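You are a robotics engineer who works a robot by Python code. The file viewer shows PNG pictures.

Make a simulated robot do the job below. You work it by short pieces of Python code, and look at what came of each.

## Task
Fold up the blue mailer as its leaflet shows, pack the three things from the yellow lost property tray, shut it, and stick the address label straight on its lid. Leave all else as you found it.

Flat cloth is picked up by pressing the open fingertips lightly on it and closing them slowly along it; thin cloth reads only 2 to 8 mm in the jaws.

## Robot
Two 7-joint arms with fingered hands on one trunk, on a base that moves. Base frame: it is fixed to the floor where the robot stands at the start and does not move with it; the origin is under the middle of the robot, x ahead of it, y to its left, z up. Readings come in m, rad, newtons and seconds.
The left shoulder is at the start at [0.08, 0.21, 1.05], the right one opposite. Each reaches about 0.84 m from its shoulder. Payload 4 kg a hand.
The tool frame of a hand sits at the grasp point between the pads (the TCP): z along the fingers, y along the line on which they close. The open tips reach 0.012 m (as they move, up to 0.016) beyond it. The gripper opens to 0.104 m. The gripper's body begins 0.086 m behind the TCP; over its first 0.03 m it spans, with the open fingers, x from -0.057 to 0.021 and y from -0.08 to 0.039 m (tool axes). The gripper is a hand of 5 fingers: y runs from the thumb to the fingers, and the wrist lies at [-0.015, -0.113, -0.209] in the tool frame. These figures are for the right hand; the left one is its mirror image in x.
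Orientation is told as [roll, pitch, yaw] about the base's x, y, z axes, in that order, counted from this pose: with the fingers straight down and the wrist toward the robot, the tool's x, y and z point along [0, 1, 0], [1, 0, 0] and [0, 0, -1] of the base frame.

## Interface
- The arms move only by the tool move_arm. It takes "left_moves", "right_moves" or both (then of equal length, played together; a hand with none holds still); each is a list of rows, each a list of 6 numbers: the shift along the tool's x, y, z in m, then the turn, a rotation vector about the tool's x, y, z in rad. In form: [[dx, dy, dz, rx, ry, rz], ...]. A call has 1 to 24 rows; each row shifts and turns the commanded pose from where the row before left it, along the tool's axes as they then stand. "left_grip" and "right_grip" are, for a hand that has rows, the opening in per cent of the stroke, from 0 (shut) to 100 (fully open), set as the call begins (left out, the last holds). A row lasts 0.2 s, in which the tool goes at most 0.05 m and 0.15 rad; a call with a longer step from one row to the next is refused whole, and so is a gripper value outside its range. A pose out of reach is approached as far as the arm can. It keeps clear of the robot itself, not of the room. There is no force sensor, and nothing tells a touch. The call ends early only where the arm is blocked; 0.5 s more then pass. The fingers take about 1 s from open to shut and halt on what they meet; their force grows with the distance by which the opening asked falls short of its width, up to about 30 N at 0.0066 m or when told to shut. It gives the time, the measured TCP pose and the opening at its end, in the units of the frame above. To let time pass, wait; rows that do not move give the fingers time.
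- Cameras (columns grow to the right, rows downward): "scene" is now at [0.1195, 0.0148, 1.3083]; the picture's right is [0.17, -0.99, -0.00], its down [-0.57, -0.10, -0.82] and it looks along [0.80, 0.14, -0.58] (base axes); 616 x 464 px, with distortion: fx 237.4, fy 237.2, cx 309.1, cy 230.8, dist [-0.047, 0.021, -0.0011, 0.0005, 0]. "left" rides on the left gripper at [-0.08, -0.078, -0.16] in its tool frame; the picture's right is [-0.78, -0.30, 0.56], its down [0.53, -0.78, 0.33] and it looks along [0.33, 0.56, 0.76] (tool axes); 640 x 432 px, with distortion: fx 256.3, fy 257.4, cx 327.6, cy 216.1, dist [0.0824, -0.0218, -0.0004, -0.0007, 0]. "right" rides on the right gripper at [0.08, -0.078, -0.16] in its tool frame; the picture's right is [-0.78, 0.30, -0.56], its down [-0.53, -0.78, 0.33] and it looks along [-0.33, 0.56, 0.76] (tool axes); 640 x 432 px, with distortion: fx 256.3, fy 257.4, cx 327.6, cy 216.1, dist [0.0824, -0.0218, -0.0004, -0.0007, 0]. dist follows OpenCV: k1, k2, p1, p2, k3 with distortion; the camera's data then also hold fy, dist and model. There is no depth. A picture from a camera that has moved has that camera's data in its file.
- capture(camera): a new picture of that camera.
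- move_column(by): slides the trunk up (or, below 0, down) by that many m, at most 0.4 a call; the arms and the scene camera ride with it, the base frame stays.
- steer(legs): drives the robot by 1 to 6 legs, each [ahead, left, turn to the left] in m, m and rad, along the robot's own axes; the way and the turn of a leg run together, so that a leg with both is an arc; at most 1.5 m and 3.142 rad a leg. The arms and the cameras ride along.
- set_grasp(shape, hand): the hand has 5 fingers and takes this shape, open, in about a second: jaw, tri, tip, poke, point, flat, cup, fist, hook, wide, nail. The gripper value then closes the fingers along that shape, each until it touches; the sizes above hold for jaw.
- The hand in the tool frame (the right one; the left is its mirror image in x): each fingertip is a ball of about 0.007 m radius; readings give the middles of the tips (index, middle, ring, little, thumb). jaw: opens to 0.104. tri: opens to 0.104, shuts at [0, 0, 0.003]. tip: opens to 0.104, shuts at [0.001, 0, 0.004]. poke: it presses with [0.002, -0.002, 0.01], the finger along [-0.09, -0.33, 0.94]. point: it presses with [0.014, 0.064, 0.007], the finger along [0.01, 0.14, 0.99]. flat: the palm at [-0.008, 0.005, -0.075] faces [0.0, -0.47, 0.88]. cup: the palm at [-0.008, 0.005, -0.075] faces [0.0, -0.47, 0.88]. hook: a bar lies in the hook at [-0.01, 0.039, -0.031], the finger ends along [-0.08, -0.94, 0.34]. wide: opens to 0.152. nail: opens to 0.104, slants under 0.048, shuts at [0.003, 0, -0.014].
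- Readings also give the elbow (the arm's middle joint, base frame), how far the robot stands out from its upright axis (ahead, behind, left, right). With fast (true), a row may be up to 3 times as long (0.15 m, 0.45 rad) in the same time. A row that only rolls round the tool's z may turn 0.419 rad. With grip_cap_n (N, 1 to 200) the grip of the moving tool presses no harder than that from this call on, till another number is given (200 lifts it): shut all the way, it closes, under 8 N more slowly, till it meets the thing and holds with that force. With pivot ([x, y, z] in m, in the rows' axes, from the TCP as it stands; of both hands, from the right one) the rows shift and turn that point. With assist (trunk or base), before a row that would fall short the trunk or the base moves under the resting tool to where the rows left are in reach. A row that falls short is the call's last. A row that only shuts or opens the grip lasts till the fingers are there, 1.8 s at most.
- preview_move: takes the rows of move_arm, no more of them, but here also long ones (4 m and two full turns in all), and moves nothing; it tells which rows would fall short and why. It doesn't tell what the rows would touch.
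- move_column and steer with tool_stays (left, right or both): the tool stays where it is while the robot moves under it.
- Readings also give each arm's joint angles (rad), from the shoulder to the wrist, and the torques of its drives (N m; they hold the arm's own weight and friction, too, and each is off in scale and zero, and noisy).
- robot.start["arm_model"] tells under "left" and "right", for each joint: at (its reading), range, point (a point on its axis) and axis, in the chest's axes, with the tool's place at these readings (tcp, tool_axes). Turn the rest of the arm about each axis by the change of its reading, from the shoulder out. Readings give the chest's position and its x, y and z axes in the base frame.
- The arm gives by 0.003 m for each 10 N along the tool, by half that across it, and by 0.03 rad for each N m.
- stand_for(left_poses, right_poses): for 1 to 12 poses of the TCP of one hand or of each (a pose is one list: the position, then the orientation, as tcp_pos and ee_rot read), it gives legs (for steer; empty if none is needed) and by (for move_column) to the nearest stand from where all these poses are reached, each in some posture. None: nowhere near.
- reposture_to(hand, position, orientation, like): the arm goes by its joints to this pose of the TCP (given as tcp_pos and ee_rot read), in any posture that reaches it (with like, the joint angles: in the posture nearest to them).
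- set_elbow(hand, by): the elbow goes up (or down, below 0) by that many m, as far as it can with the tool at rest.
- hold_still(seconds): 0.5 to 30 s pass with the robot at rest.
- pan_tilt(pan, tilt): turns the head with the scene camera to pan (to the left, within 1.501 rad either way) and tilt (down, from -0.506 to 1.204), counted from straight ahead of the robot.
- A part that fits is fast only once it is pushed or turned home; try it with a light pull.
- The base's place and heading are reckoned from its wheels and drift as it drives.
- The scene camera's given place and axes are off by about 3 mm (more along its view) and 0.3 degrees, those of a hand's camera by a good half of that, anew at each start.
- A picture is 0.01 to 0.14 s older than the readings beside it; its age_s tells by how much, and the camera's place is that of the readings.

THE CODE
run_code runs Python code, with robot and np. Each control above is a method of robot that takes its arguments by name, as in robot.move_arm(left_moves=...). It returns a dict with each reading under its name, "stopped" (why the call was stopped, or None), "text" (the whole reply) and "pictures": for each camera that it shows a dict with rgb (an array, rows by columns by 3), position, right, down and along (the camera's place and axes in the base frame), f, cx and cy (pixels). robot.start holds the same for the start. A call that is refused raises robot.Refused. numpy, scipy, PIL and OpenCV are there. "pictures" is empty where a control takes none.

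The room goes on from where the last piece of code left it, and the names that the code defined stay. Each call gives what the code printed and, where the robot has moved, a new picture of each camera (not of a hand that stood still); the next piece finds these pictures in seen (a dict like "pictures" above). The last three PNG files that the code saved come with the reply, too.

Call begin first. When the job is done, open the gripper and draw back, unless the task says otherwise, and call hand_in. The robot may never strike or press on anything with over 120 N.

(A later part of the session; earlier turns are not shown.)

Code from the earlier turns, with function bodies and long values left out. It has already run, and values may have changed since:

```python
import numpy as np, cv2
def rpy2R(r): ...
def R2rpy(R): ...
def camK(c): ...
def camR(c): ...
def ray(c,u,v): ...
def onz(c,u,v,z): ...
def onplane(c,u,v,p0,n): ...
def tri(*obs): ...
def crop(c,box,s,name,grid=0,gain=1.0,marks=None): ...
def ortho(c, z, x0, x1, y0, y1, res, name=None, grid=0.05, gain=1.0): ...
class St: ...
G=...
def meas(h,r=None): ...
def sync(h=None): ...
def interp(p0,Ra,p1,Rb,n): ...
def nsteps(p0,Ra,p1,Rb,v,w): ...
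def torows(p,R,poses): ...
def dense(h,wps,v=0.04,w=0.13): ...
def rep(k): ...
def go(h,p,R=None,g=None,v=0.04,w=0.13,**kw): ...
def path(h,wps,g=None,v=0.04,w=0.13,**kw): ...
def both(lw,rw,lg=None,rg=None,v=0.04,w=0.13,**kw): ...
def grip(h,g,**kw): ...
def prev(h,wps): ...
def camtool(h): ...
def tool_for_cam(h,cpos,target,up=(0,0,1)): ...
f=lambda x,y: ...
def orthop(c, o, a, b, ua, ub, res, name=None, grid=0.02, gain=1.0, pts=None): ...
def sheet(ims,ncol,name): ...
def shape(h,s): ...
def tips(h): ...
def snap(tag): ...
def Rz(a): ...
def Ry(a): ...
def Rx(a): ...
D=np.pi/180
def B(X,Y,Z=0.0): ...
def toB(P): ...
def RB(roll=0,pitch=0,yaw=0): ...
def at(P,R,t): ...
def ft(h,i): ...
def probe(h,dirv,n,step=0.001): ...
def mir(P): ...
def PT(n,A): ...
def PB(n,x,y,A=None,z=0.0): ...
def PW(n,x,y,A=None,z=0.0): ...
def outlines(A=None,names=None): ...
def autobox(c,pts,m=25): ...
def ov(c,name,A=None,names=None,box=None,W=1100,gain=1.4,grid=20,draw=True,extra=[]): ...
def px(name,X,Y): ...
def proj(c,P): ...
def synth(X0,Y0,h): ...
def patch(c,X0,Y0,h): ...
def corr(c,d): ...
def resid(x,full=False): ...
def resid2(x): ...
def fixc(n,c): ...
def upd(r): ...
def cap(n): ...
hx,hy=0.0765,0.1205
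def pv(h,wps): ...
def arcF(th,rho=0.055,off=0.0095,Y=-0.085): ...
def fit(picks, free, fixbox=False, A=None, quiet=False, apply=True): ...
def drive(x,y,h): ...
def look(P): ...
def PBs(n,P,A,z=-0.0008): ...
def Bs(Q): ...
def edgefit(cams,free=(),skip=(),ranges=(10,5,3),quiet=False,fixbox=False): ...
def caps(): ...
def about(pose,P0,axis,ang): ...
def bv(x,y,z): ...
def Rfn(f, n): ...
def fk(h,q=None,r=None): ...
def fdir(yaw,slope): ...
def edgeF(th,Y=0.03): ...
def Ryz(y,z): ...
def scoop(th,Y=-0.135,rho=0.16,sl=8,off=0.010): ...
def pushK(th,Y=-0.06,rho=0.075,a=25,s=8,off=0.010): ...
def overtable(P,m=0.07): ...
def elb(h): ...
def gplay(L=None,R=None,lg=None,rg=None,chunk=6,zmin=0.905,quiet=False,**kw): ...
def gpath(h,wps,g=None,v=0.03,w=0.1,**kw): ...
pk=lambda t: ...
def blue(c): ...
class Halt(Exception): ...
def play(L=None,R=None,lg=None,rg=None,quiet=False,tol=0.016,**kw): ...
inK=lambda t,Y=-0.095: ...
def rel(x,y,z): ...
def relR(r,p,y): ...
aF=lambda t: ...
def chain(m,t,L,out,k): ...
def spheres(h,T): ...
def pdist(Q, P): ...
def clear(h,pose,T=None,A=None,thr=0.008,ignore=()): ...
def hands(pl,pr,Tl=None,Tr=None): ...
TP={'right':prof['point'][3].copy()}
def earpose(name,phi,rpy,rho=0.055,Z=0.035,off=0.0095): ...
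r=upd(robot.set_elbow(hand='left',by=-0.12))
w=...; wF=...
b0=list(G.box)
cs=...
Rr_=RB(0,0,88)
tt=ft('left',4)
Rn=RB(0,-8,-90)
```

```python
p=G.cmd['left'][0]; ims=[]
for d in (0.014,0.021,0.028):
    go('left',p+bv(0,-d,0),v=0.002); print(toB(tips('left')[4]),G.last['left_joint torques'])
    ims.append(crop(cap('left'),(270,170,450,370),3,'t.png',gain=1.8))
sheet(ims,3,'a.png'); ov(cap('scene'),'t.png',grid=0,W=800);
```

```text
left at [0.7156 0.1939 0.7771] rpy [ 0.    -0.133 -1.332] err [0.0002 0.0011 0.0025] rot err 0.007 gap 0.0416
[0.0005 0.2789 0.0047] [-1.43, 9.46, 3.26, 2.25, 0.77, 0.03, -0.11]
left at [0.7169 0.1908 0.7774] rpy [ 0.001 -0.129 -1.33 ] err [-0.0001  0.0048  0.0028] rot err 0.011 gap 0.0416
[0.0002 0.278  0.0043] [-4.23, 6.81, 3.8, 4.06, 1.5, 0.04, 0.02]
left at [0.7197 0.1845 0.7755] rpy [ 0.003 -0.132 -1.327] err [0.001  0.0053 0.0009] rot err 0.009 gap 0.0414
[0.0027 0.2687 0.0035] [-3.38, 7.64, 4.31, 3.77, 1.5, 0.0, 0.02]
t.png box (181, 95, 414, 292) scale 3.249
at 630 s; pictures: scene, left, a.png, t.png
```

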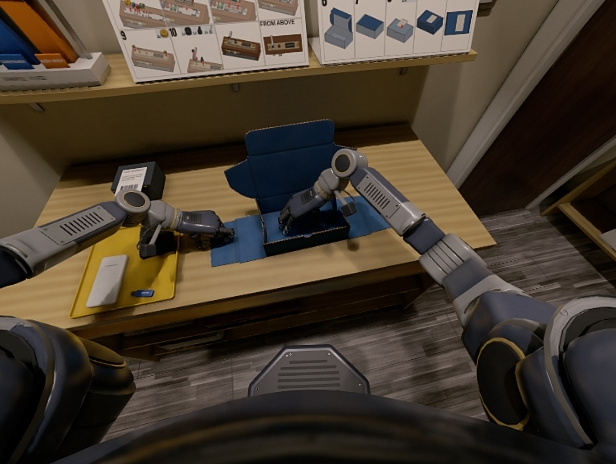

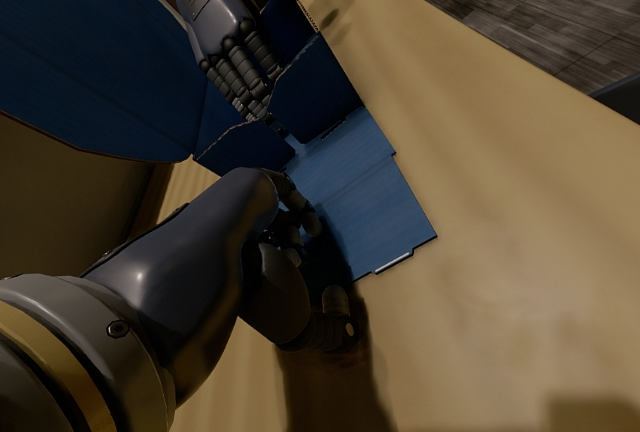

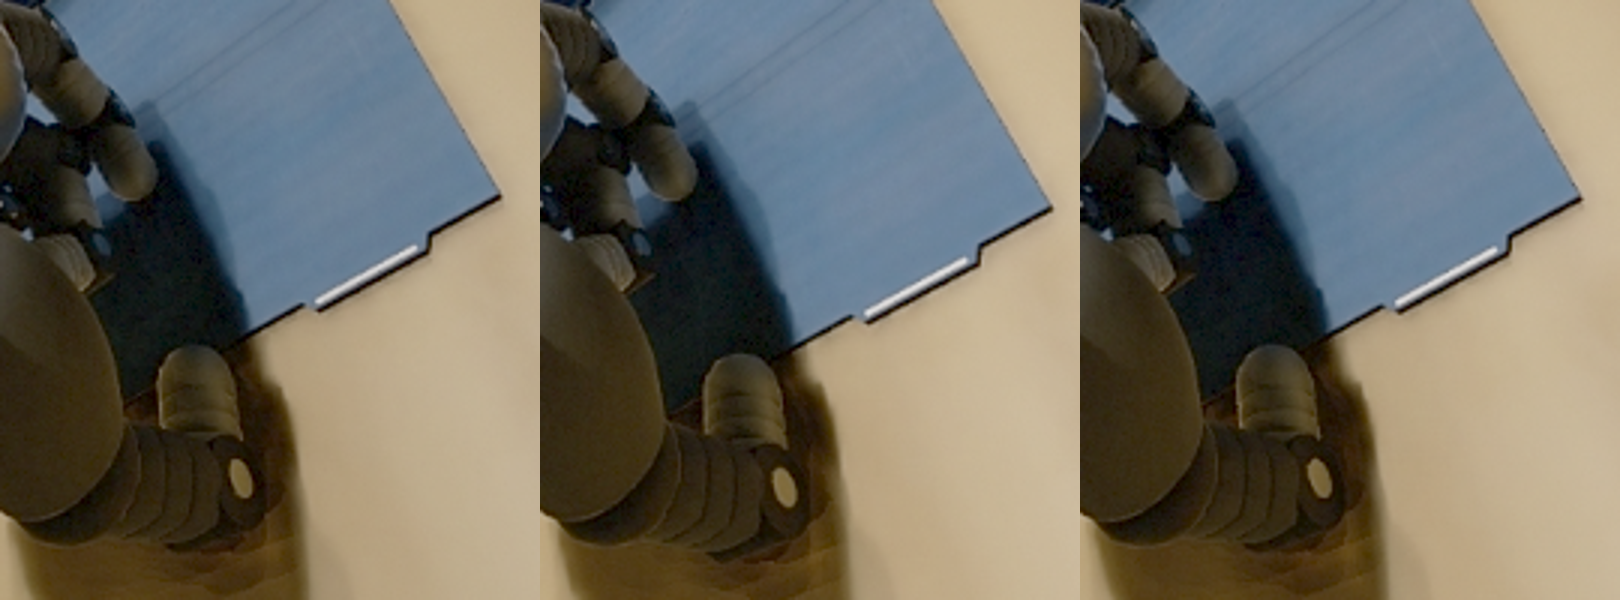

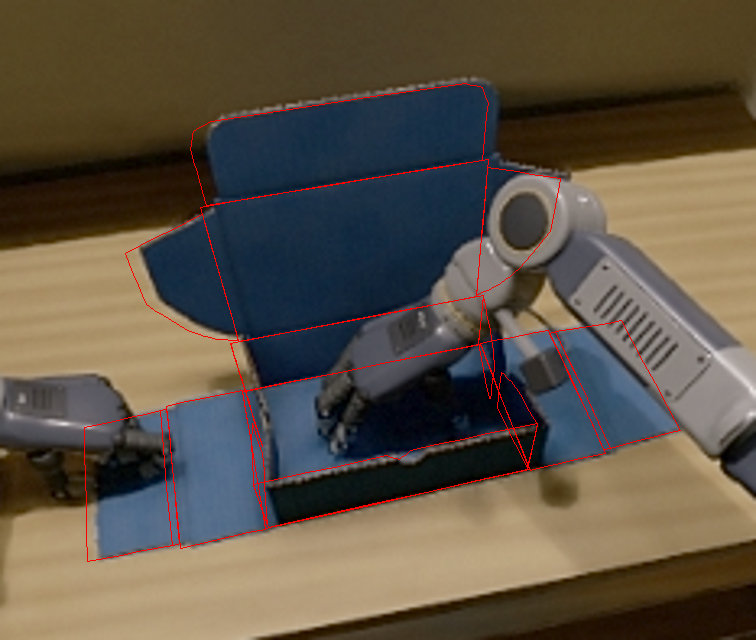

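```python
p=G.cmd['left'][0]; ims=[]
for dz,dy in ((0.006,0.0),(0.014,0.0),(0.024,0.002)):
    go('left',p+bv(0,-dy,dz),v=0.002); print(toB(tips('left')[4]),G.last['left_joint torques'])
    ims.append(crop(cap('left'),(270,170,450,370),3,'t.png',gain=1.8))
sheet(ims,3,'a.png'); ov(cap('scene'),'t.png',grid=0,W=800,draw=False);
```

```text
left at [0.7194 0.1811 0.7803] rpy [-0.003 -0.139 -1.33 ] err [ 0.0007  0.0019 -0.0003] rot err 0.003 gap 0.0413
[0.0022 0.266  0.008 ] [-2.17, 10.3, 5.78, 3.15, 1.66, -0.35, 0.11]
left at [0.7184 0.1792 0.7883] rpy [-0.001 -0.139 -1.332] err [-0.0003 -0.     -0.0003] rot err 0.002 gap 0.0413
[0.0008 0.2644 0.016 ] [-2.13, 10.34, 5.76, 3.91, 1.72, -0.36, 0.12]
left at [0.7186 0.1802 0.7974] rpy [-0.001 -0.139 -1.33 ] err [-0.0006  0.0029 -0.0012] rot err 0.001 gap 0.0415
[-0.0005  0.265   0.0263] [-2.52, 10.13, 6.42, 3.56, 1.73, 0.03, 0.06]
t.png box (181, 96, 414, 292) scale 3.265
at 634 s; pictures: scene, left, a.png, t.png
```

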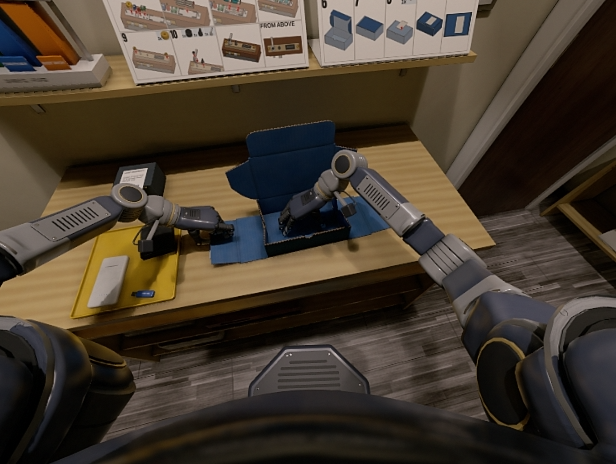

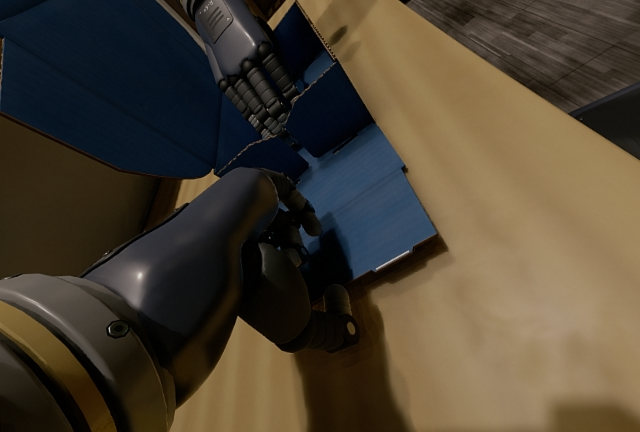

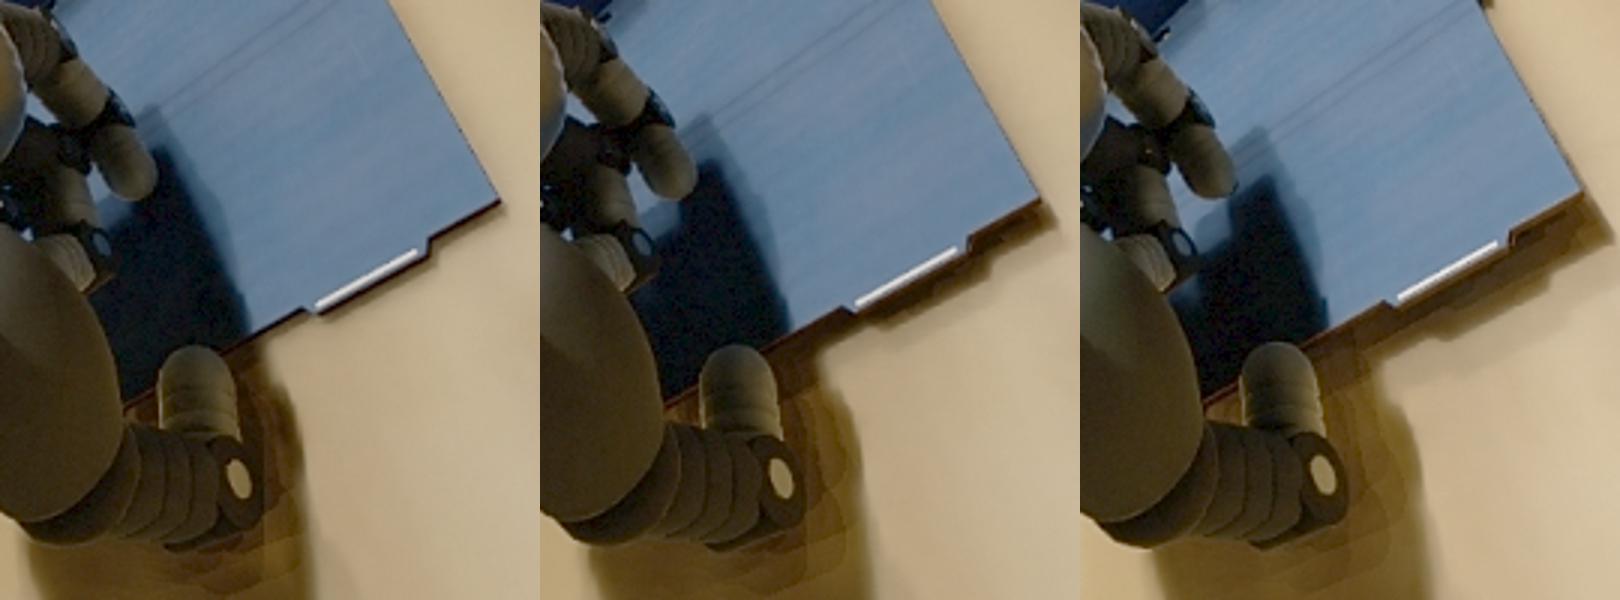

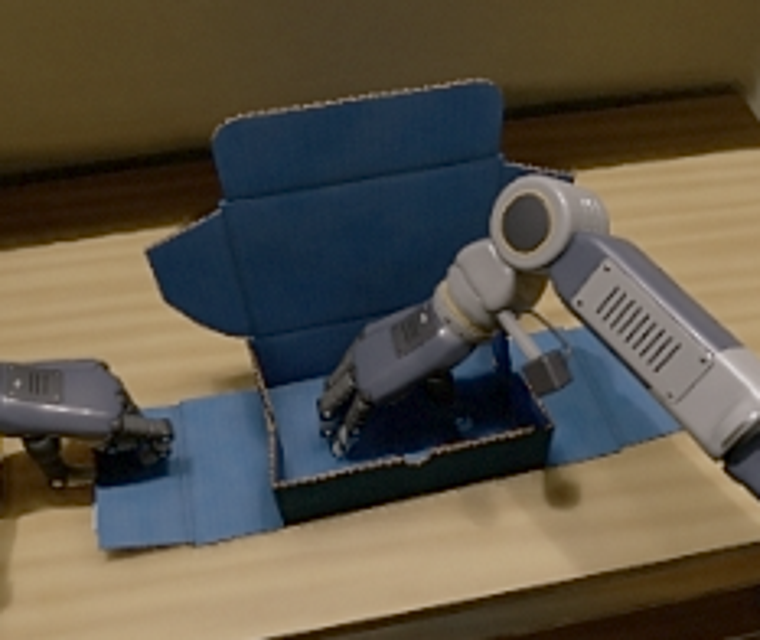

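```python
cs=caps(); G.A.update(SL=8); G.box[0]+=0.003; G.box[1]-=0.013
edgefit(cs[:1],['K'],skip=('F','eFL','eFR','base','SL','SR','IL','rL'),ranges=(7,3)); print(toB(tips('left')[4]),toB(G.cmd['left'][0]+G.cmd['left'][1]@tt))
def sarc(s,th,r,X=0.0): return B(X,s*(hy+r*np.cos(th*D)),r*np.sin(th*D)-0.001)
q=toB(G.cmd['left'][0]+G.cmd['left'][1]@tt); r0=np.hypot(q[1]-hy,q[2]); print(r0)
Rn=G.cmd['left'][1]; ims=[]
for seg in ([(15,r0-0.001),(22,r0-0.003),(30,r0-0.005)],[(40,r0-0.006),(50,r0-0.007)]):
    gpath('left',[at(sarc(1,t,r),Rn,tt) for t,r in seg],v=0.004)
    ims.append(crop(cap('left'),(200,60,500,380),2,'t.png',gain=1.8))
sheet(ims,2,'a.png'); G.A.update(SL=42,rL=10,IL=10); ov(cap('scene'),'t.png',grid=0,W=900);
```

```text
box [ 0.7776 -0.0615  0.2405] {'K': (92.0, 9)} n 95 med res 0.20
[-0.0015  0.2789  0.0263] [-0.0011  0.2759  0.026 ]
0.15760405211790487
left at [0.7265 0.1535 0.8482] rpy [-0.002 -0.14  -1.331] err [ 0.0008 -0.0014  0.0003] rot err 0.002 gap 0.0413
  elbow [0.4493, 0.4143, 1.1459]
left at [0.7341 0.1185 0.8878] rpy [-0.002 -0.14  -1.331] err [-0.0001 -0.0021  0.0008] rot err 0.002 gap 0.0413
  elbow [0.4687, 0.406, 1.1759]
t.png box (193, 95, 418, 281) scale 3.871
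at 644 s; pictures: scene, left, a.png, t.png
```

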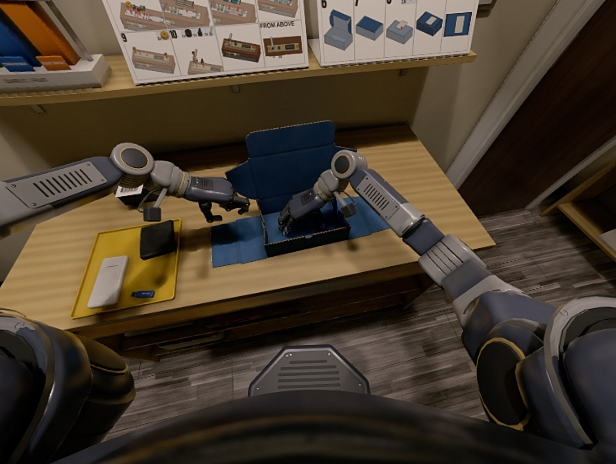

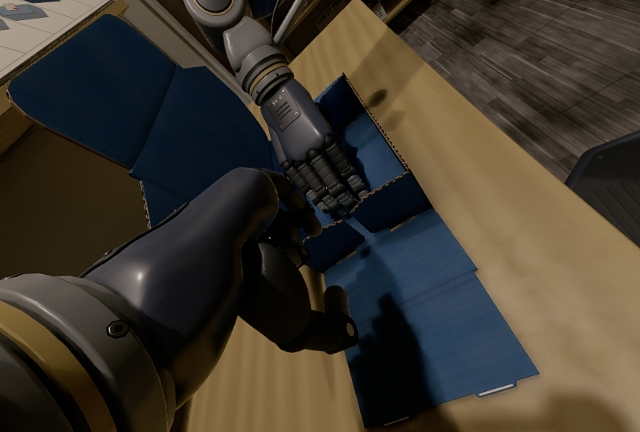

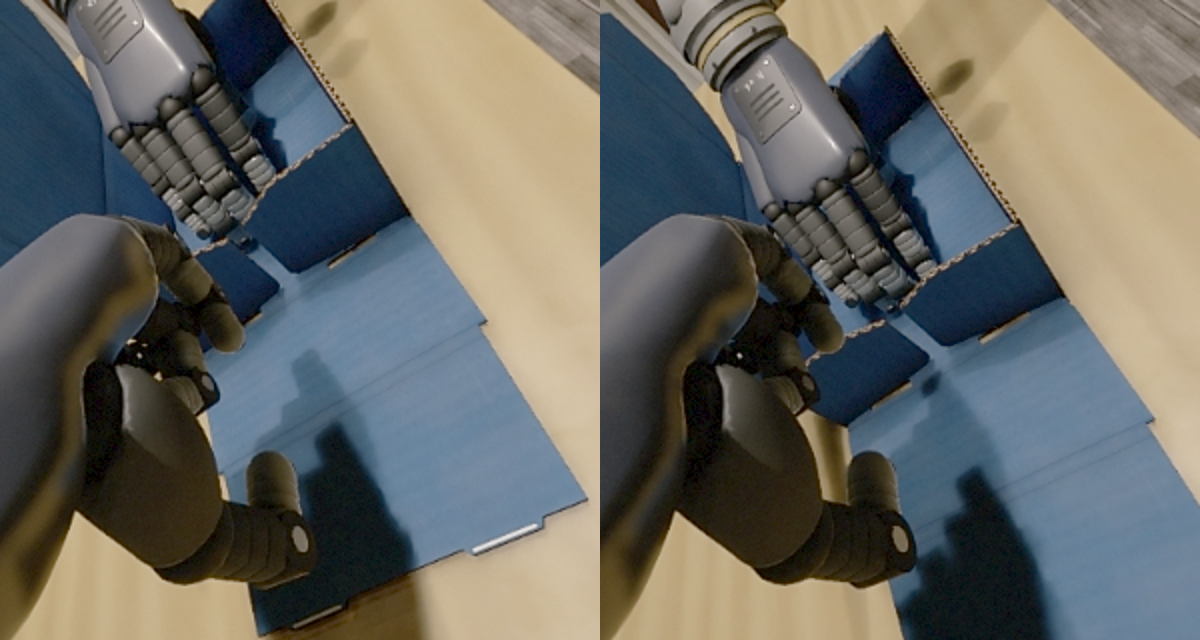

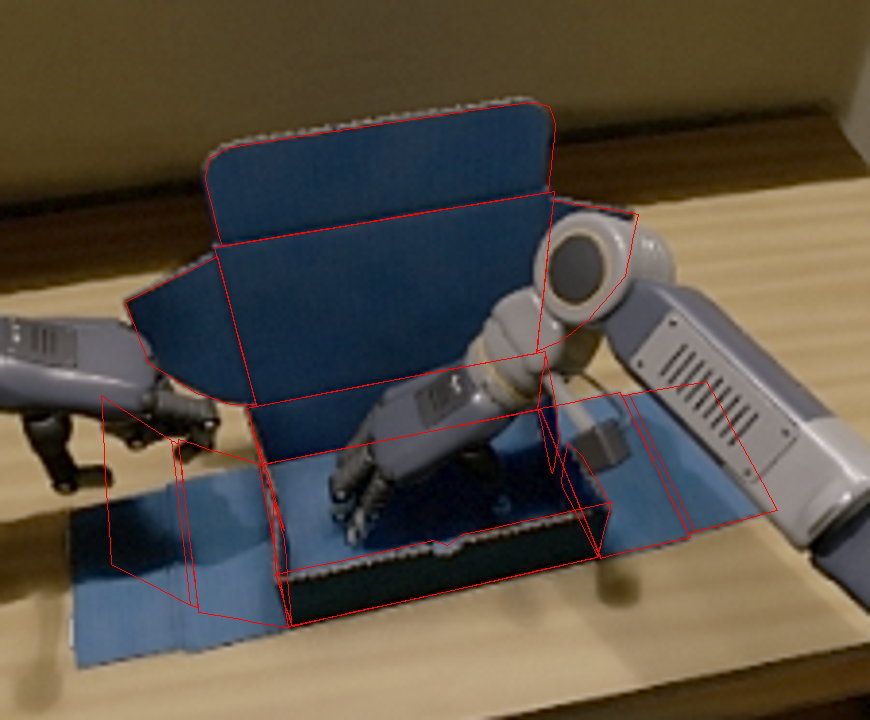

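```python
gpath('left',[at(B(0,0.295,0.06),Rn,tt),at(B(0,0.295,0.012),Rn,tt)],v=0.02)
G.A.update(SL=2,rL=0,IL=0); cs=caps()
ov(cs[1],'a.png',grid=0,W=1000,box=(290,130,480,330),gain=1.8)
edgefit(cs,['K','SL'],skip=('F','eFL','eFR','base','SR'),ranges=(7,3))
ov(cs[1],'b.png',grid=0,W=800,box=(290,130,480,330),gain=1.8);
```

```text
left at [0.7152 0.1955 0.7859] rpy [-0.002 -0.14  -1.331] err [-0.0005 -0.0006  0.0013] rot err 0.002 gap 0.0413
  elbow [0.4317, 0.4154, 1.1019]
a.png box (290, 130, 480, 330) scale 4.000
box [ 0.7747 -0.0622  0.2445] {'K': (91.2, 14), 'SL': (1.8, 35)} n 243 med res 0.40
b.png box (290, 130, 480, 330) scale 3.200
at 648 s; pictures: scene, left, a.png, b.png
```

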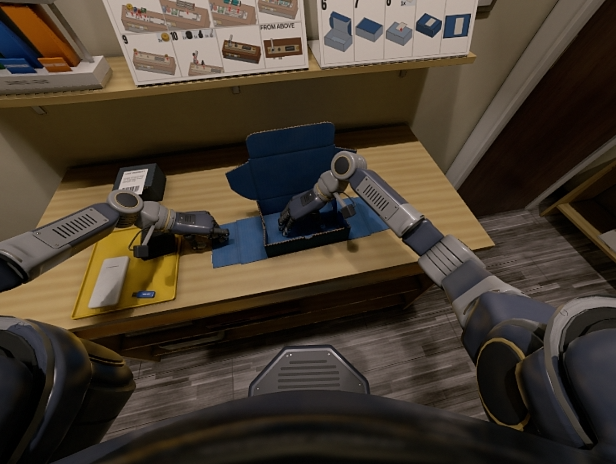

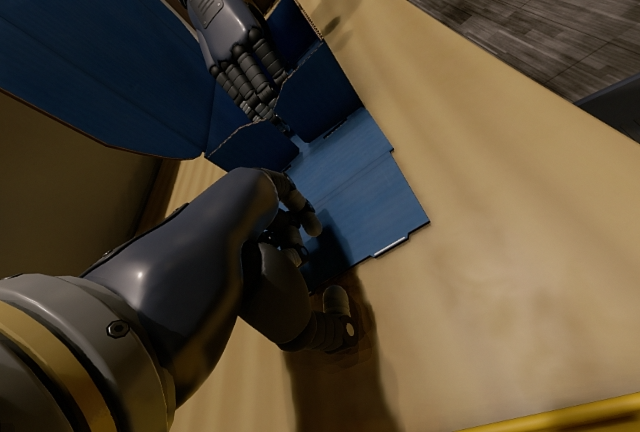

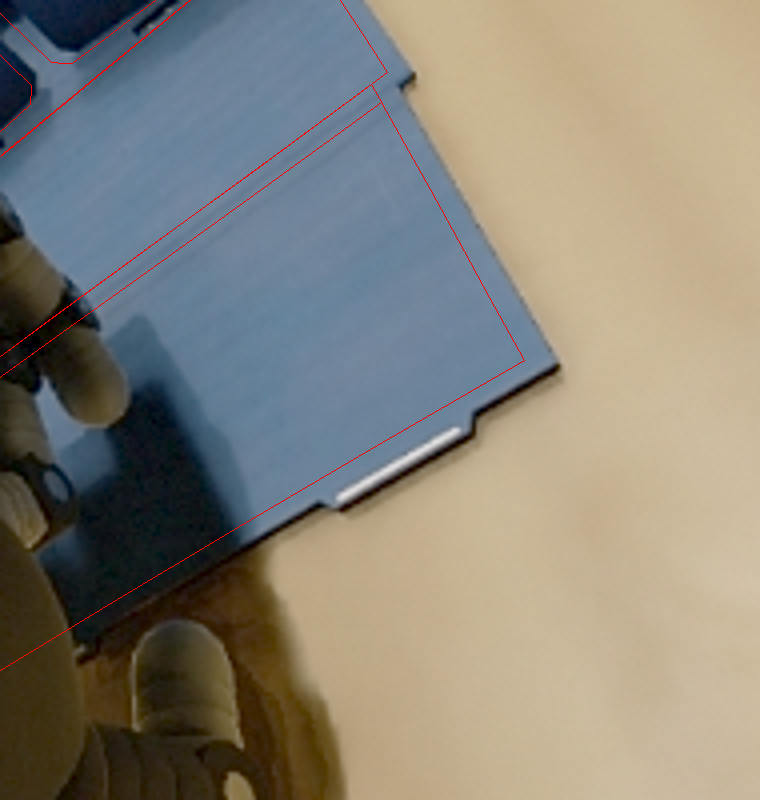

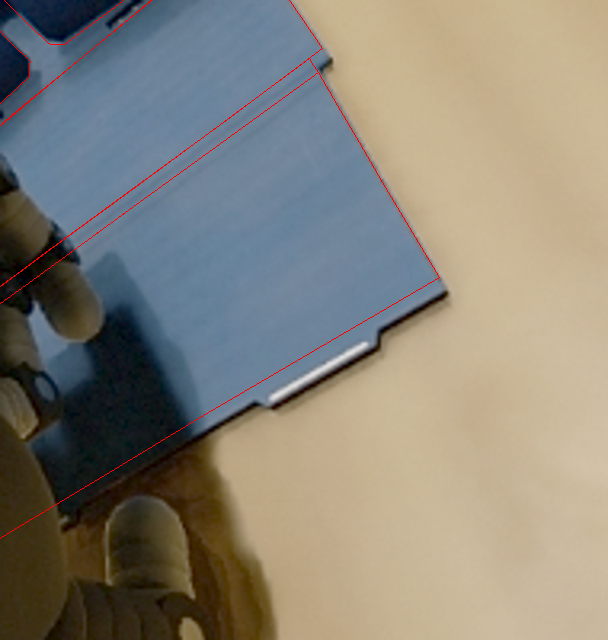

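```python
go('left',*at(B(0,0.292,0.0035),Rn,tt),v=0.004); print(toB(tips('left')[4]))
go('left',*at(B(0,0.274,0.0035),Rn,tt),v=0.003); print(toB(tips('left')[4]),G.last['left_joint torques'])
ims=[crop(cap('left'),(240,80,500,380),1.6,'t.png',gain=1.8)]
for seg in ([(5,0.152),(10,0.150)],[(15,0.148),(20,0.146)],[(30,0.143)],[(40,0.141)],[(52,0.140)]):
    path('left',[at(sarc(1,t,r),Rn,tt) for t,r in seg],v=0.003,quiet=True); q=toB(tips('left')[4]); print(seg[-1],np.hypot(q[1]-hy,q[2]),G.last['left_joint torques'])
    ims.append(crop(cap('left'),(240,80,500,380),1.6,'t.png',gain=1.8))
sheet(ims,3,'a.png'); G.A.update(SL=42,rL=10,IL=10); ov(cap('scene'),'t.png',grid=0,W=900);
```

```text
left at [0.7118 0.1912 0.778 ] rpy [-0.002 -0.142 -1.331] err [-0.0005 -0.001   0.0019] rot err 0.003 gap 0.0413
[-0.0001  0.2925  0.0058]
left at [0.717  0.1769 0.7775] rpy [ 0.001 -0.133 -1.328] err [0.0003 0.0022 0.0014] rot err 0.007 gap 0.0414
[0.     0.277  0.0042] [-2.97, 9.35, 5.06, 3.84, 1.66, 0.08, 0.04]
(10, 0.15) 0.15078843269686537 [-2.22, 9.46, 5.96, 3.64, 1.73, -0.22, 0.1]
(20, 0.146) 0.14558827916935047 [-2.69, 9.17, 5.69, 2.64, 1.46, 0.11, 0.06]
(30, 0.143) 0.140463363400459 [-0.22, 11.32, 5.83, 1.1, 0.92, -0.04, 0.0]
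(40, 0.141) 0.14091448810848187 [-0.19, 11.15, 5.8, 1.31, 0.83, 0.15, 0.03]
(52, 0.14) 0.14189689940953432 [0.23, 11.6, 5.46, 1.23, 0.73, 0.26, -0.03]
t.png box (194, 97, 418, 283) scale 3.871
at 662 s; pictures: scene, left, a.png, t.png
```

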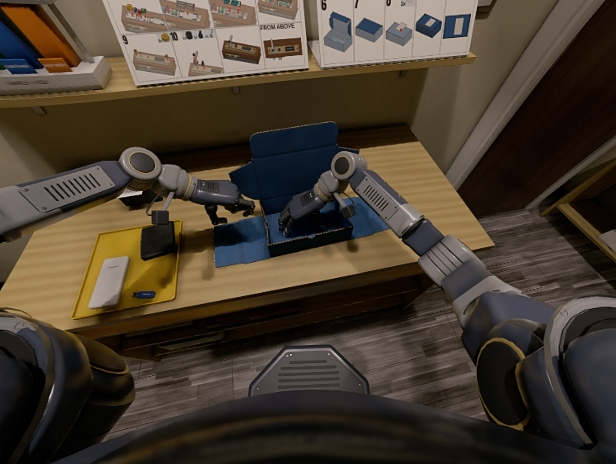

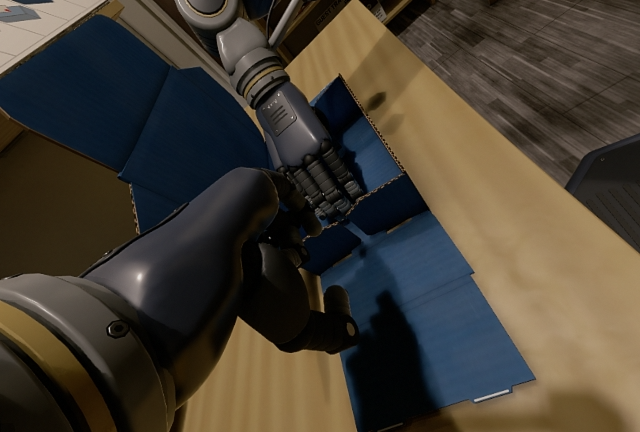

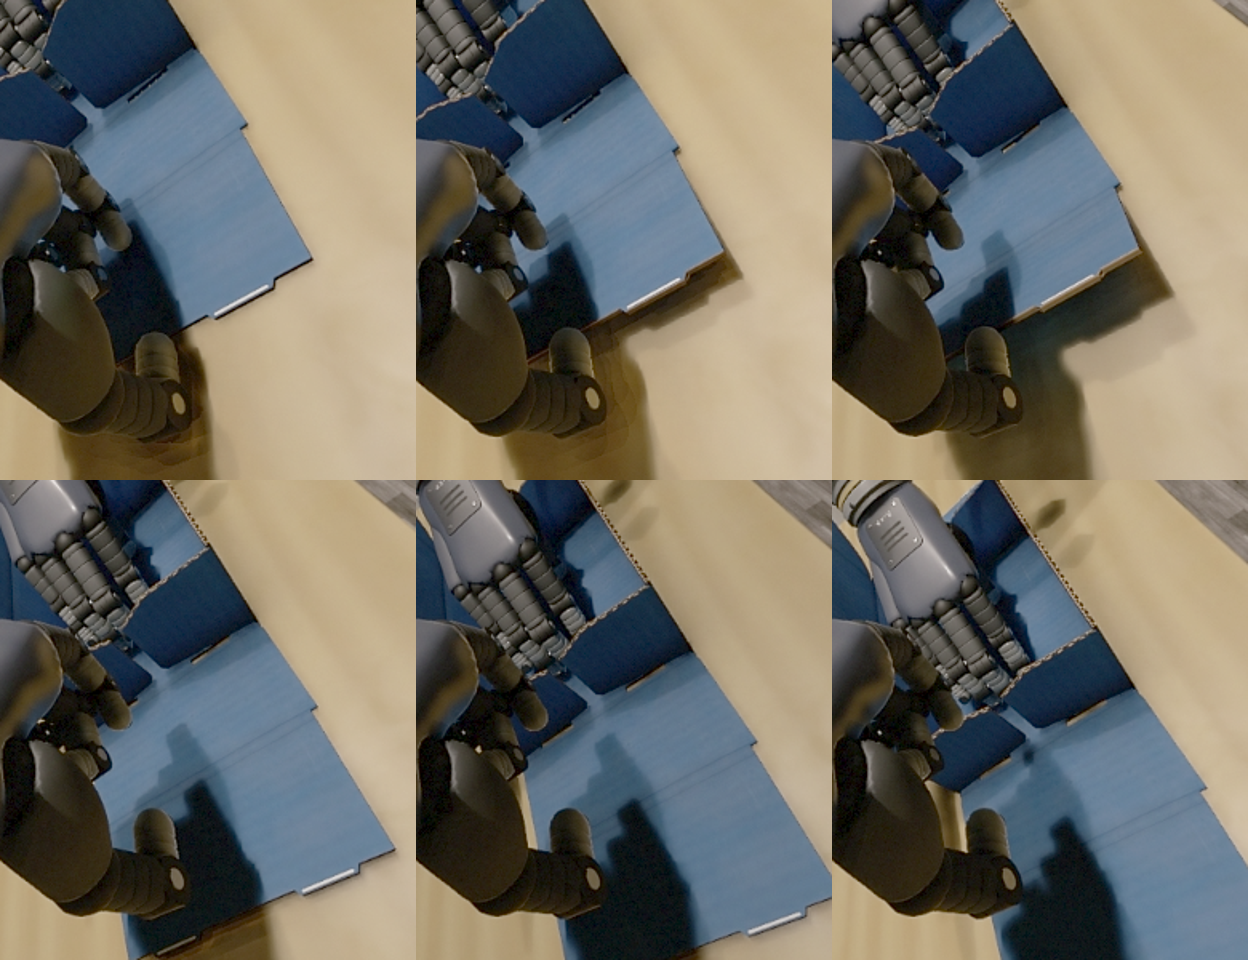

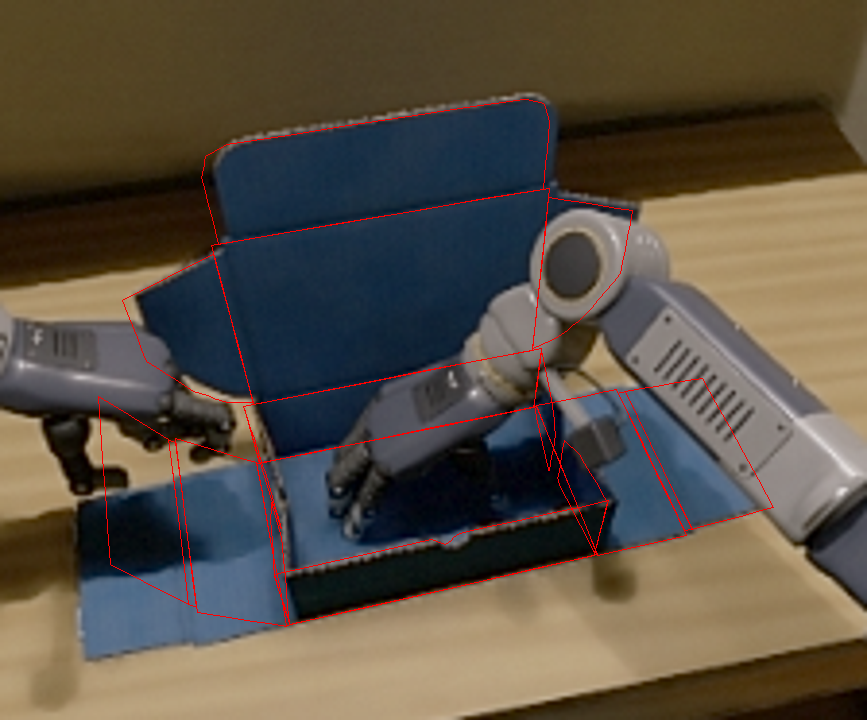

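```python
gpath('left',[(B(-0.05,0.30,0.15),RB(0,-20,-78))],quiet=True); shape('left','point')
go('right',G.cmd['right'][0]+[0,0,0.11],v=0.02,quiet=True)
Rp=RB(22,0,0)
print(Rp)
gpath('right',[(B(-0.05,-0.02,0.14),RB(15,0,40)),(B(-0.078,0.02,0.13),Rp)],g=30)
G.A.update(SL=0,rL=0,IL=0); G.box[1]-=0.007
cs=caps(); edgefit(cs,['K','lid'],skip=('F','eFL','eFR','base'),ranges=(10,5,3)); ov(cs[0],'a.png',grid=0,W=900); ov(cs[2],'b.png',grid=0,W=900);
```

```text
[[-0.2245  0.9702 -0.0907]
 [ 0.8996  0.2421  0.3635]
 [ 0.3746  0.     -0.9272]]
right at [ 0.6909 -0.0609  0.9135] rpy [0.387 0.004 0.251] err [-0.0033  0.0007  0.0005] rot err 0.008 gap 0.0284
  elbow [0.4905, -0.3675, 0.8986]
box [ 0.7773 -0.0691  0.2445] {'K': (90.2, 14), 'lid': (-0.1, 9)} n 432 med res 0.62
a.png box (188, 93, 421, 291) scale 3.636
b.png box (78, 0, 640, 419) scale 1.601
at 673 s; pictures: scene, right, left, a.png, b.png
```

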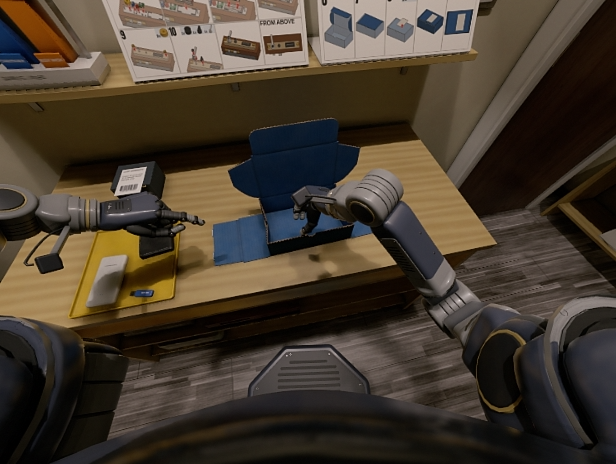

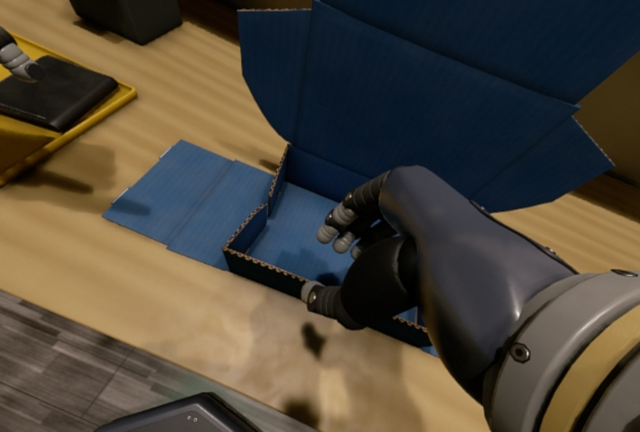

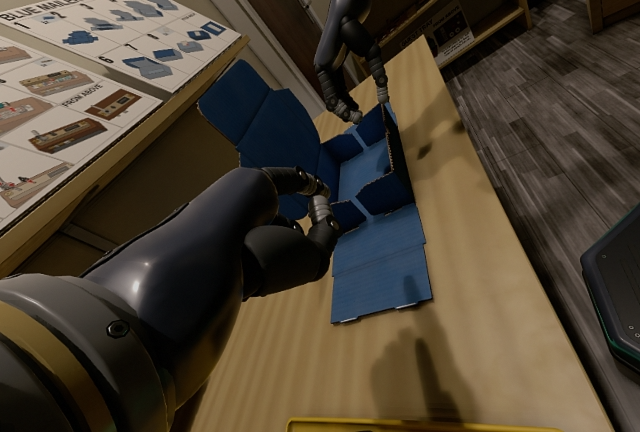

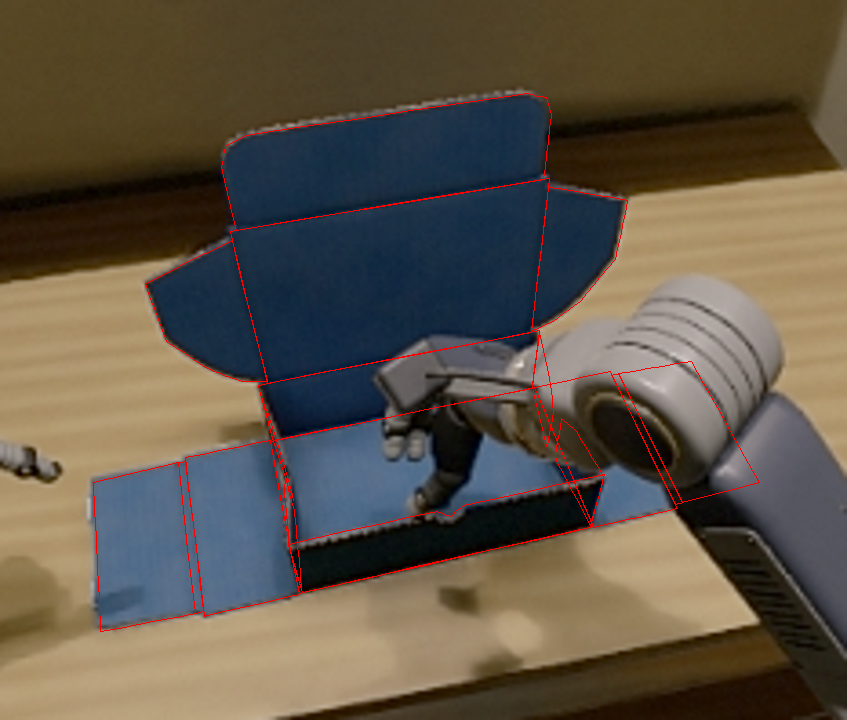

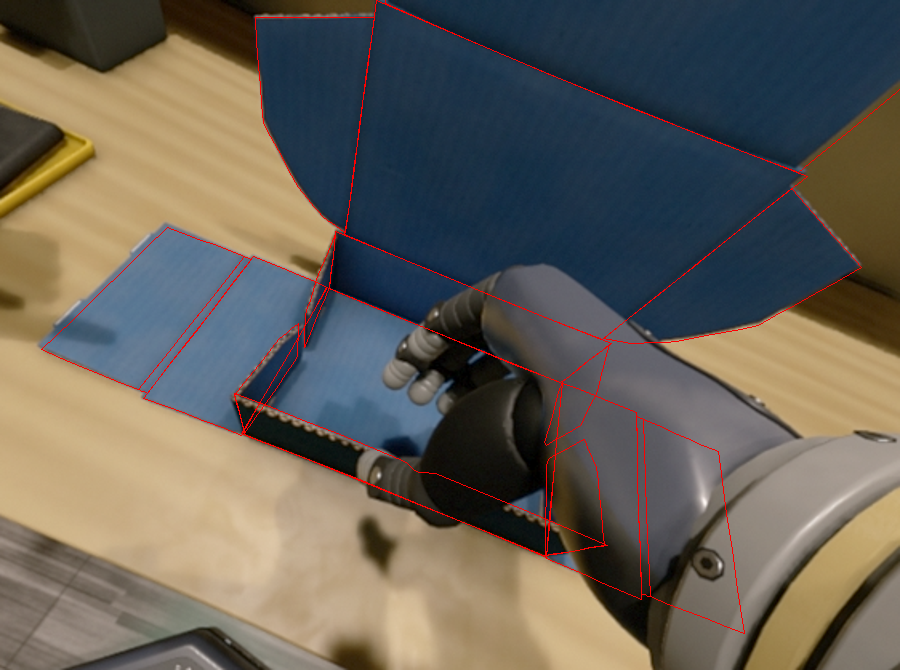

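```python
Ppin=(B(-0.0775,0.022,0.048),Rp); Hk=B(hx,0,-0.002); axy=bv(0,1,0)
lift=[about(Ppin,Hk,axy,a) for a in (7,14,20)]
Rfl=RB(0,-30,-78); tpl=TP['left'][0]
wl=[at(B(-0.035,0.30,0.07),Rfl,tpl),at(B(-0.035,0.292,0.011),Rfl,tpl)]
print(pv('right',[Ppin]+lift),pv('left',wl+[at(B(-0.03,0.25,0.011),Rfl,tpl)]),clear('left',wl[-1],TP['left']))
gpath('right',[Ppin],v=0.015); grip('right',0,grip_cap_n=15)
gpath('right',lift,v=0.008)
gpath('left',wl,v=0.02)
cs=caps(); ov(cs[1],'a.png',grid=0,W=1000,box=(250,60,560,360),draw=False,gain=1.8); ov(cs[2],'b.png',grid=0,W=900,box=(0,0,400,330),draw=False);
```

```text
every row is in reach every row is in reach ['table/thumb1 3']
right at [ 0.6954 -0.0666  0.8325] rpy [0.387 0.004 0.253] err [-0.0013 -0.0001  0.0015] rot err 0.010 gap 0.0284
  elbow [0.4143, -0.3551, 0.8637]
right at [ 0.6954 -0.0665  0.8327] rpy [0.387 0.002 0.255] err [-0.0013  0.      0.0017] rot err 0.011 gap 0.0
right at [ 0.7209 -0.0588  0.8821] rpy [0.387 0.35  0.249] err [-0.0014  0.0013  0.0014] rot err 0.005 gap 0.0
  elbow [0.544, -0.3612, 0.934]
left at [0.6612 0.2582 0.7671] rpy [ 0.    -0.519 -1.115] err [ 0.0005 -0.0016  0.0019] rot err 0.005 gap 0.0961
  elbow [0.3156, 0.4031, 1.0182]
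a.png box (250, 60, 560, 360) scale 2.667
b.png box (0, 0, 400, 330) scale 2.182
at 683 s; pictures: scene, right, left, a.png, b.png
```

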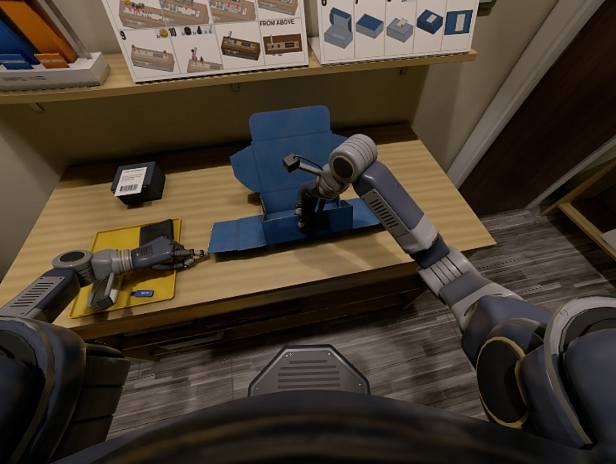

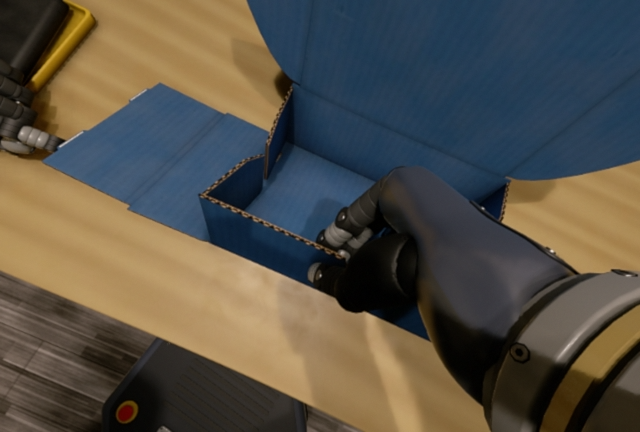

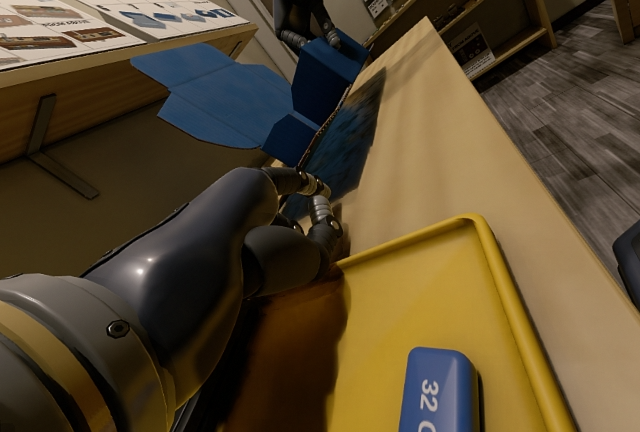

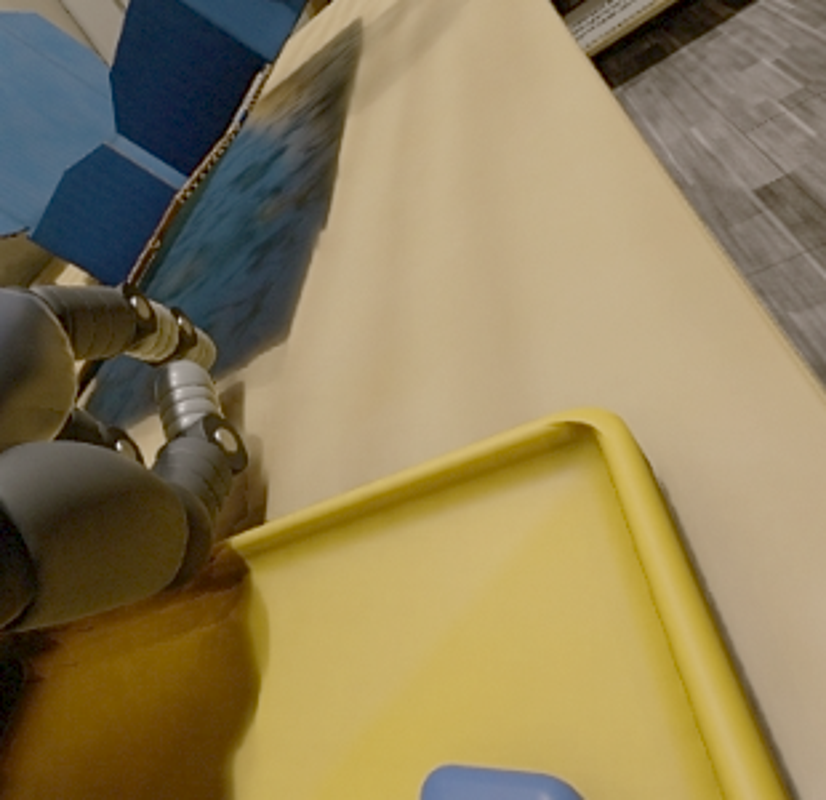

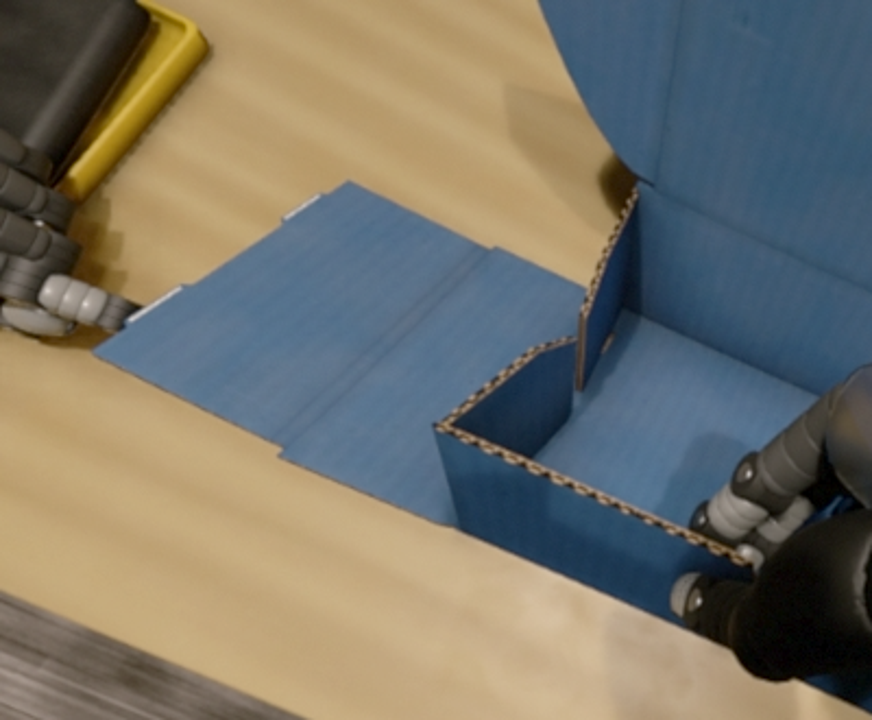

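```python
go('left',*at(B(-0.035,0.25,0.014),Rfl,tpl),v=0.008)
gpath('right',lift[1::-1]+[(Ppin[0]+[0,0,-0.002],Rp)],v=0.008); grip('right',0,grip_cap_n=25)
c1=cap('right')
def sideP(s,th,rho,X=0.0,off=0.0095):
    t=th*D; return B(X,s*(hy+rho*np.cos(t)+off*np.sin(t)),rho*np.sin(t)-off*np.cos(t))
gpath('left',[at(sideP(1,t,r,-0.035),Rfl,tpl) for t,r in((15,0.128),(25,0.124),(40,0.118),(55,0.112))],v=0.008)
G.A.update(SL=50,rL=6,IL=6); cs=caps(); ov(c1,'a.png',grid=0,W=700,box=(0,0,400,330),draw=False); ov(cs[2],'b.png',grid=0,W=900,box=(0,0,400,330)); ov(cs[0],'c.png',grid=0,W=900);
```

```text
left at [0.6699 0.2158 0.7687] rpy [-0.004 -0.523 -1.114] err [-0.0009 -0.0033  0.0005] rot err 0.004 gap 0.0961
right at [ 0.6957 -0.0657  0.8323] rpy [ 0.386 -0.006  0.248] err [-0.001   0.0008  0.0033] rot err 0.007 gap 0.0
  elbow [0.4139, -0.356, 0.8643]
right at [ 0.6956 -0.0653  0.8321] rpy [ 0.386 -0.007  0.249] err [-0.0011  0.0012  0.0031] rot err 0.009 gap 0.0
left at [0.683  0.1608 0.8426] rpy [-0.004 -0.523 -1.114] err [-0.0018 -0.0025  0.0021] rot err 0.004 gap 0.0
  elbow [0.3253, 0.4162, 1.0469]
a.png box (0, 0, 400, 330) scale 1.697
b.png box (0, 0, 400, 330) scale 2.182
c.png box (198, 93, 421, 281) scale 3.830
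at 693 s; pictures: scene, right, left, a.png, b.png, c.png
```

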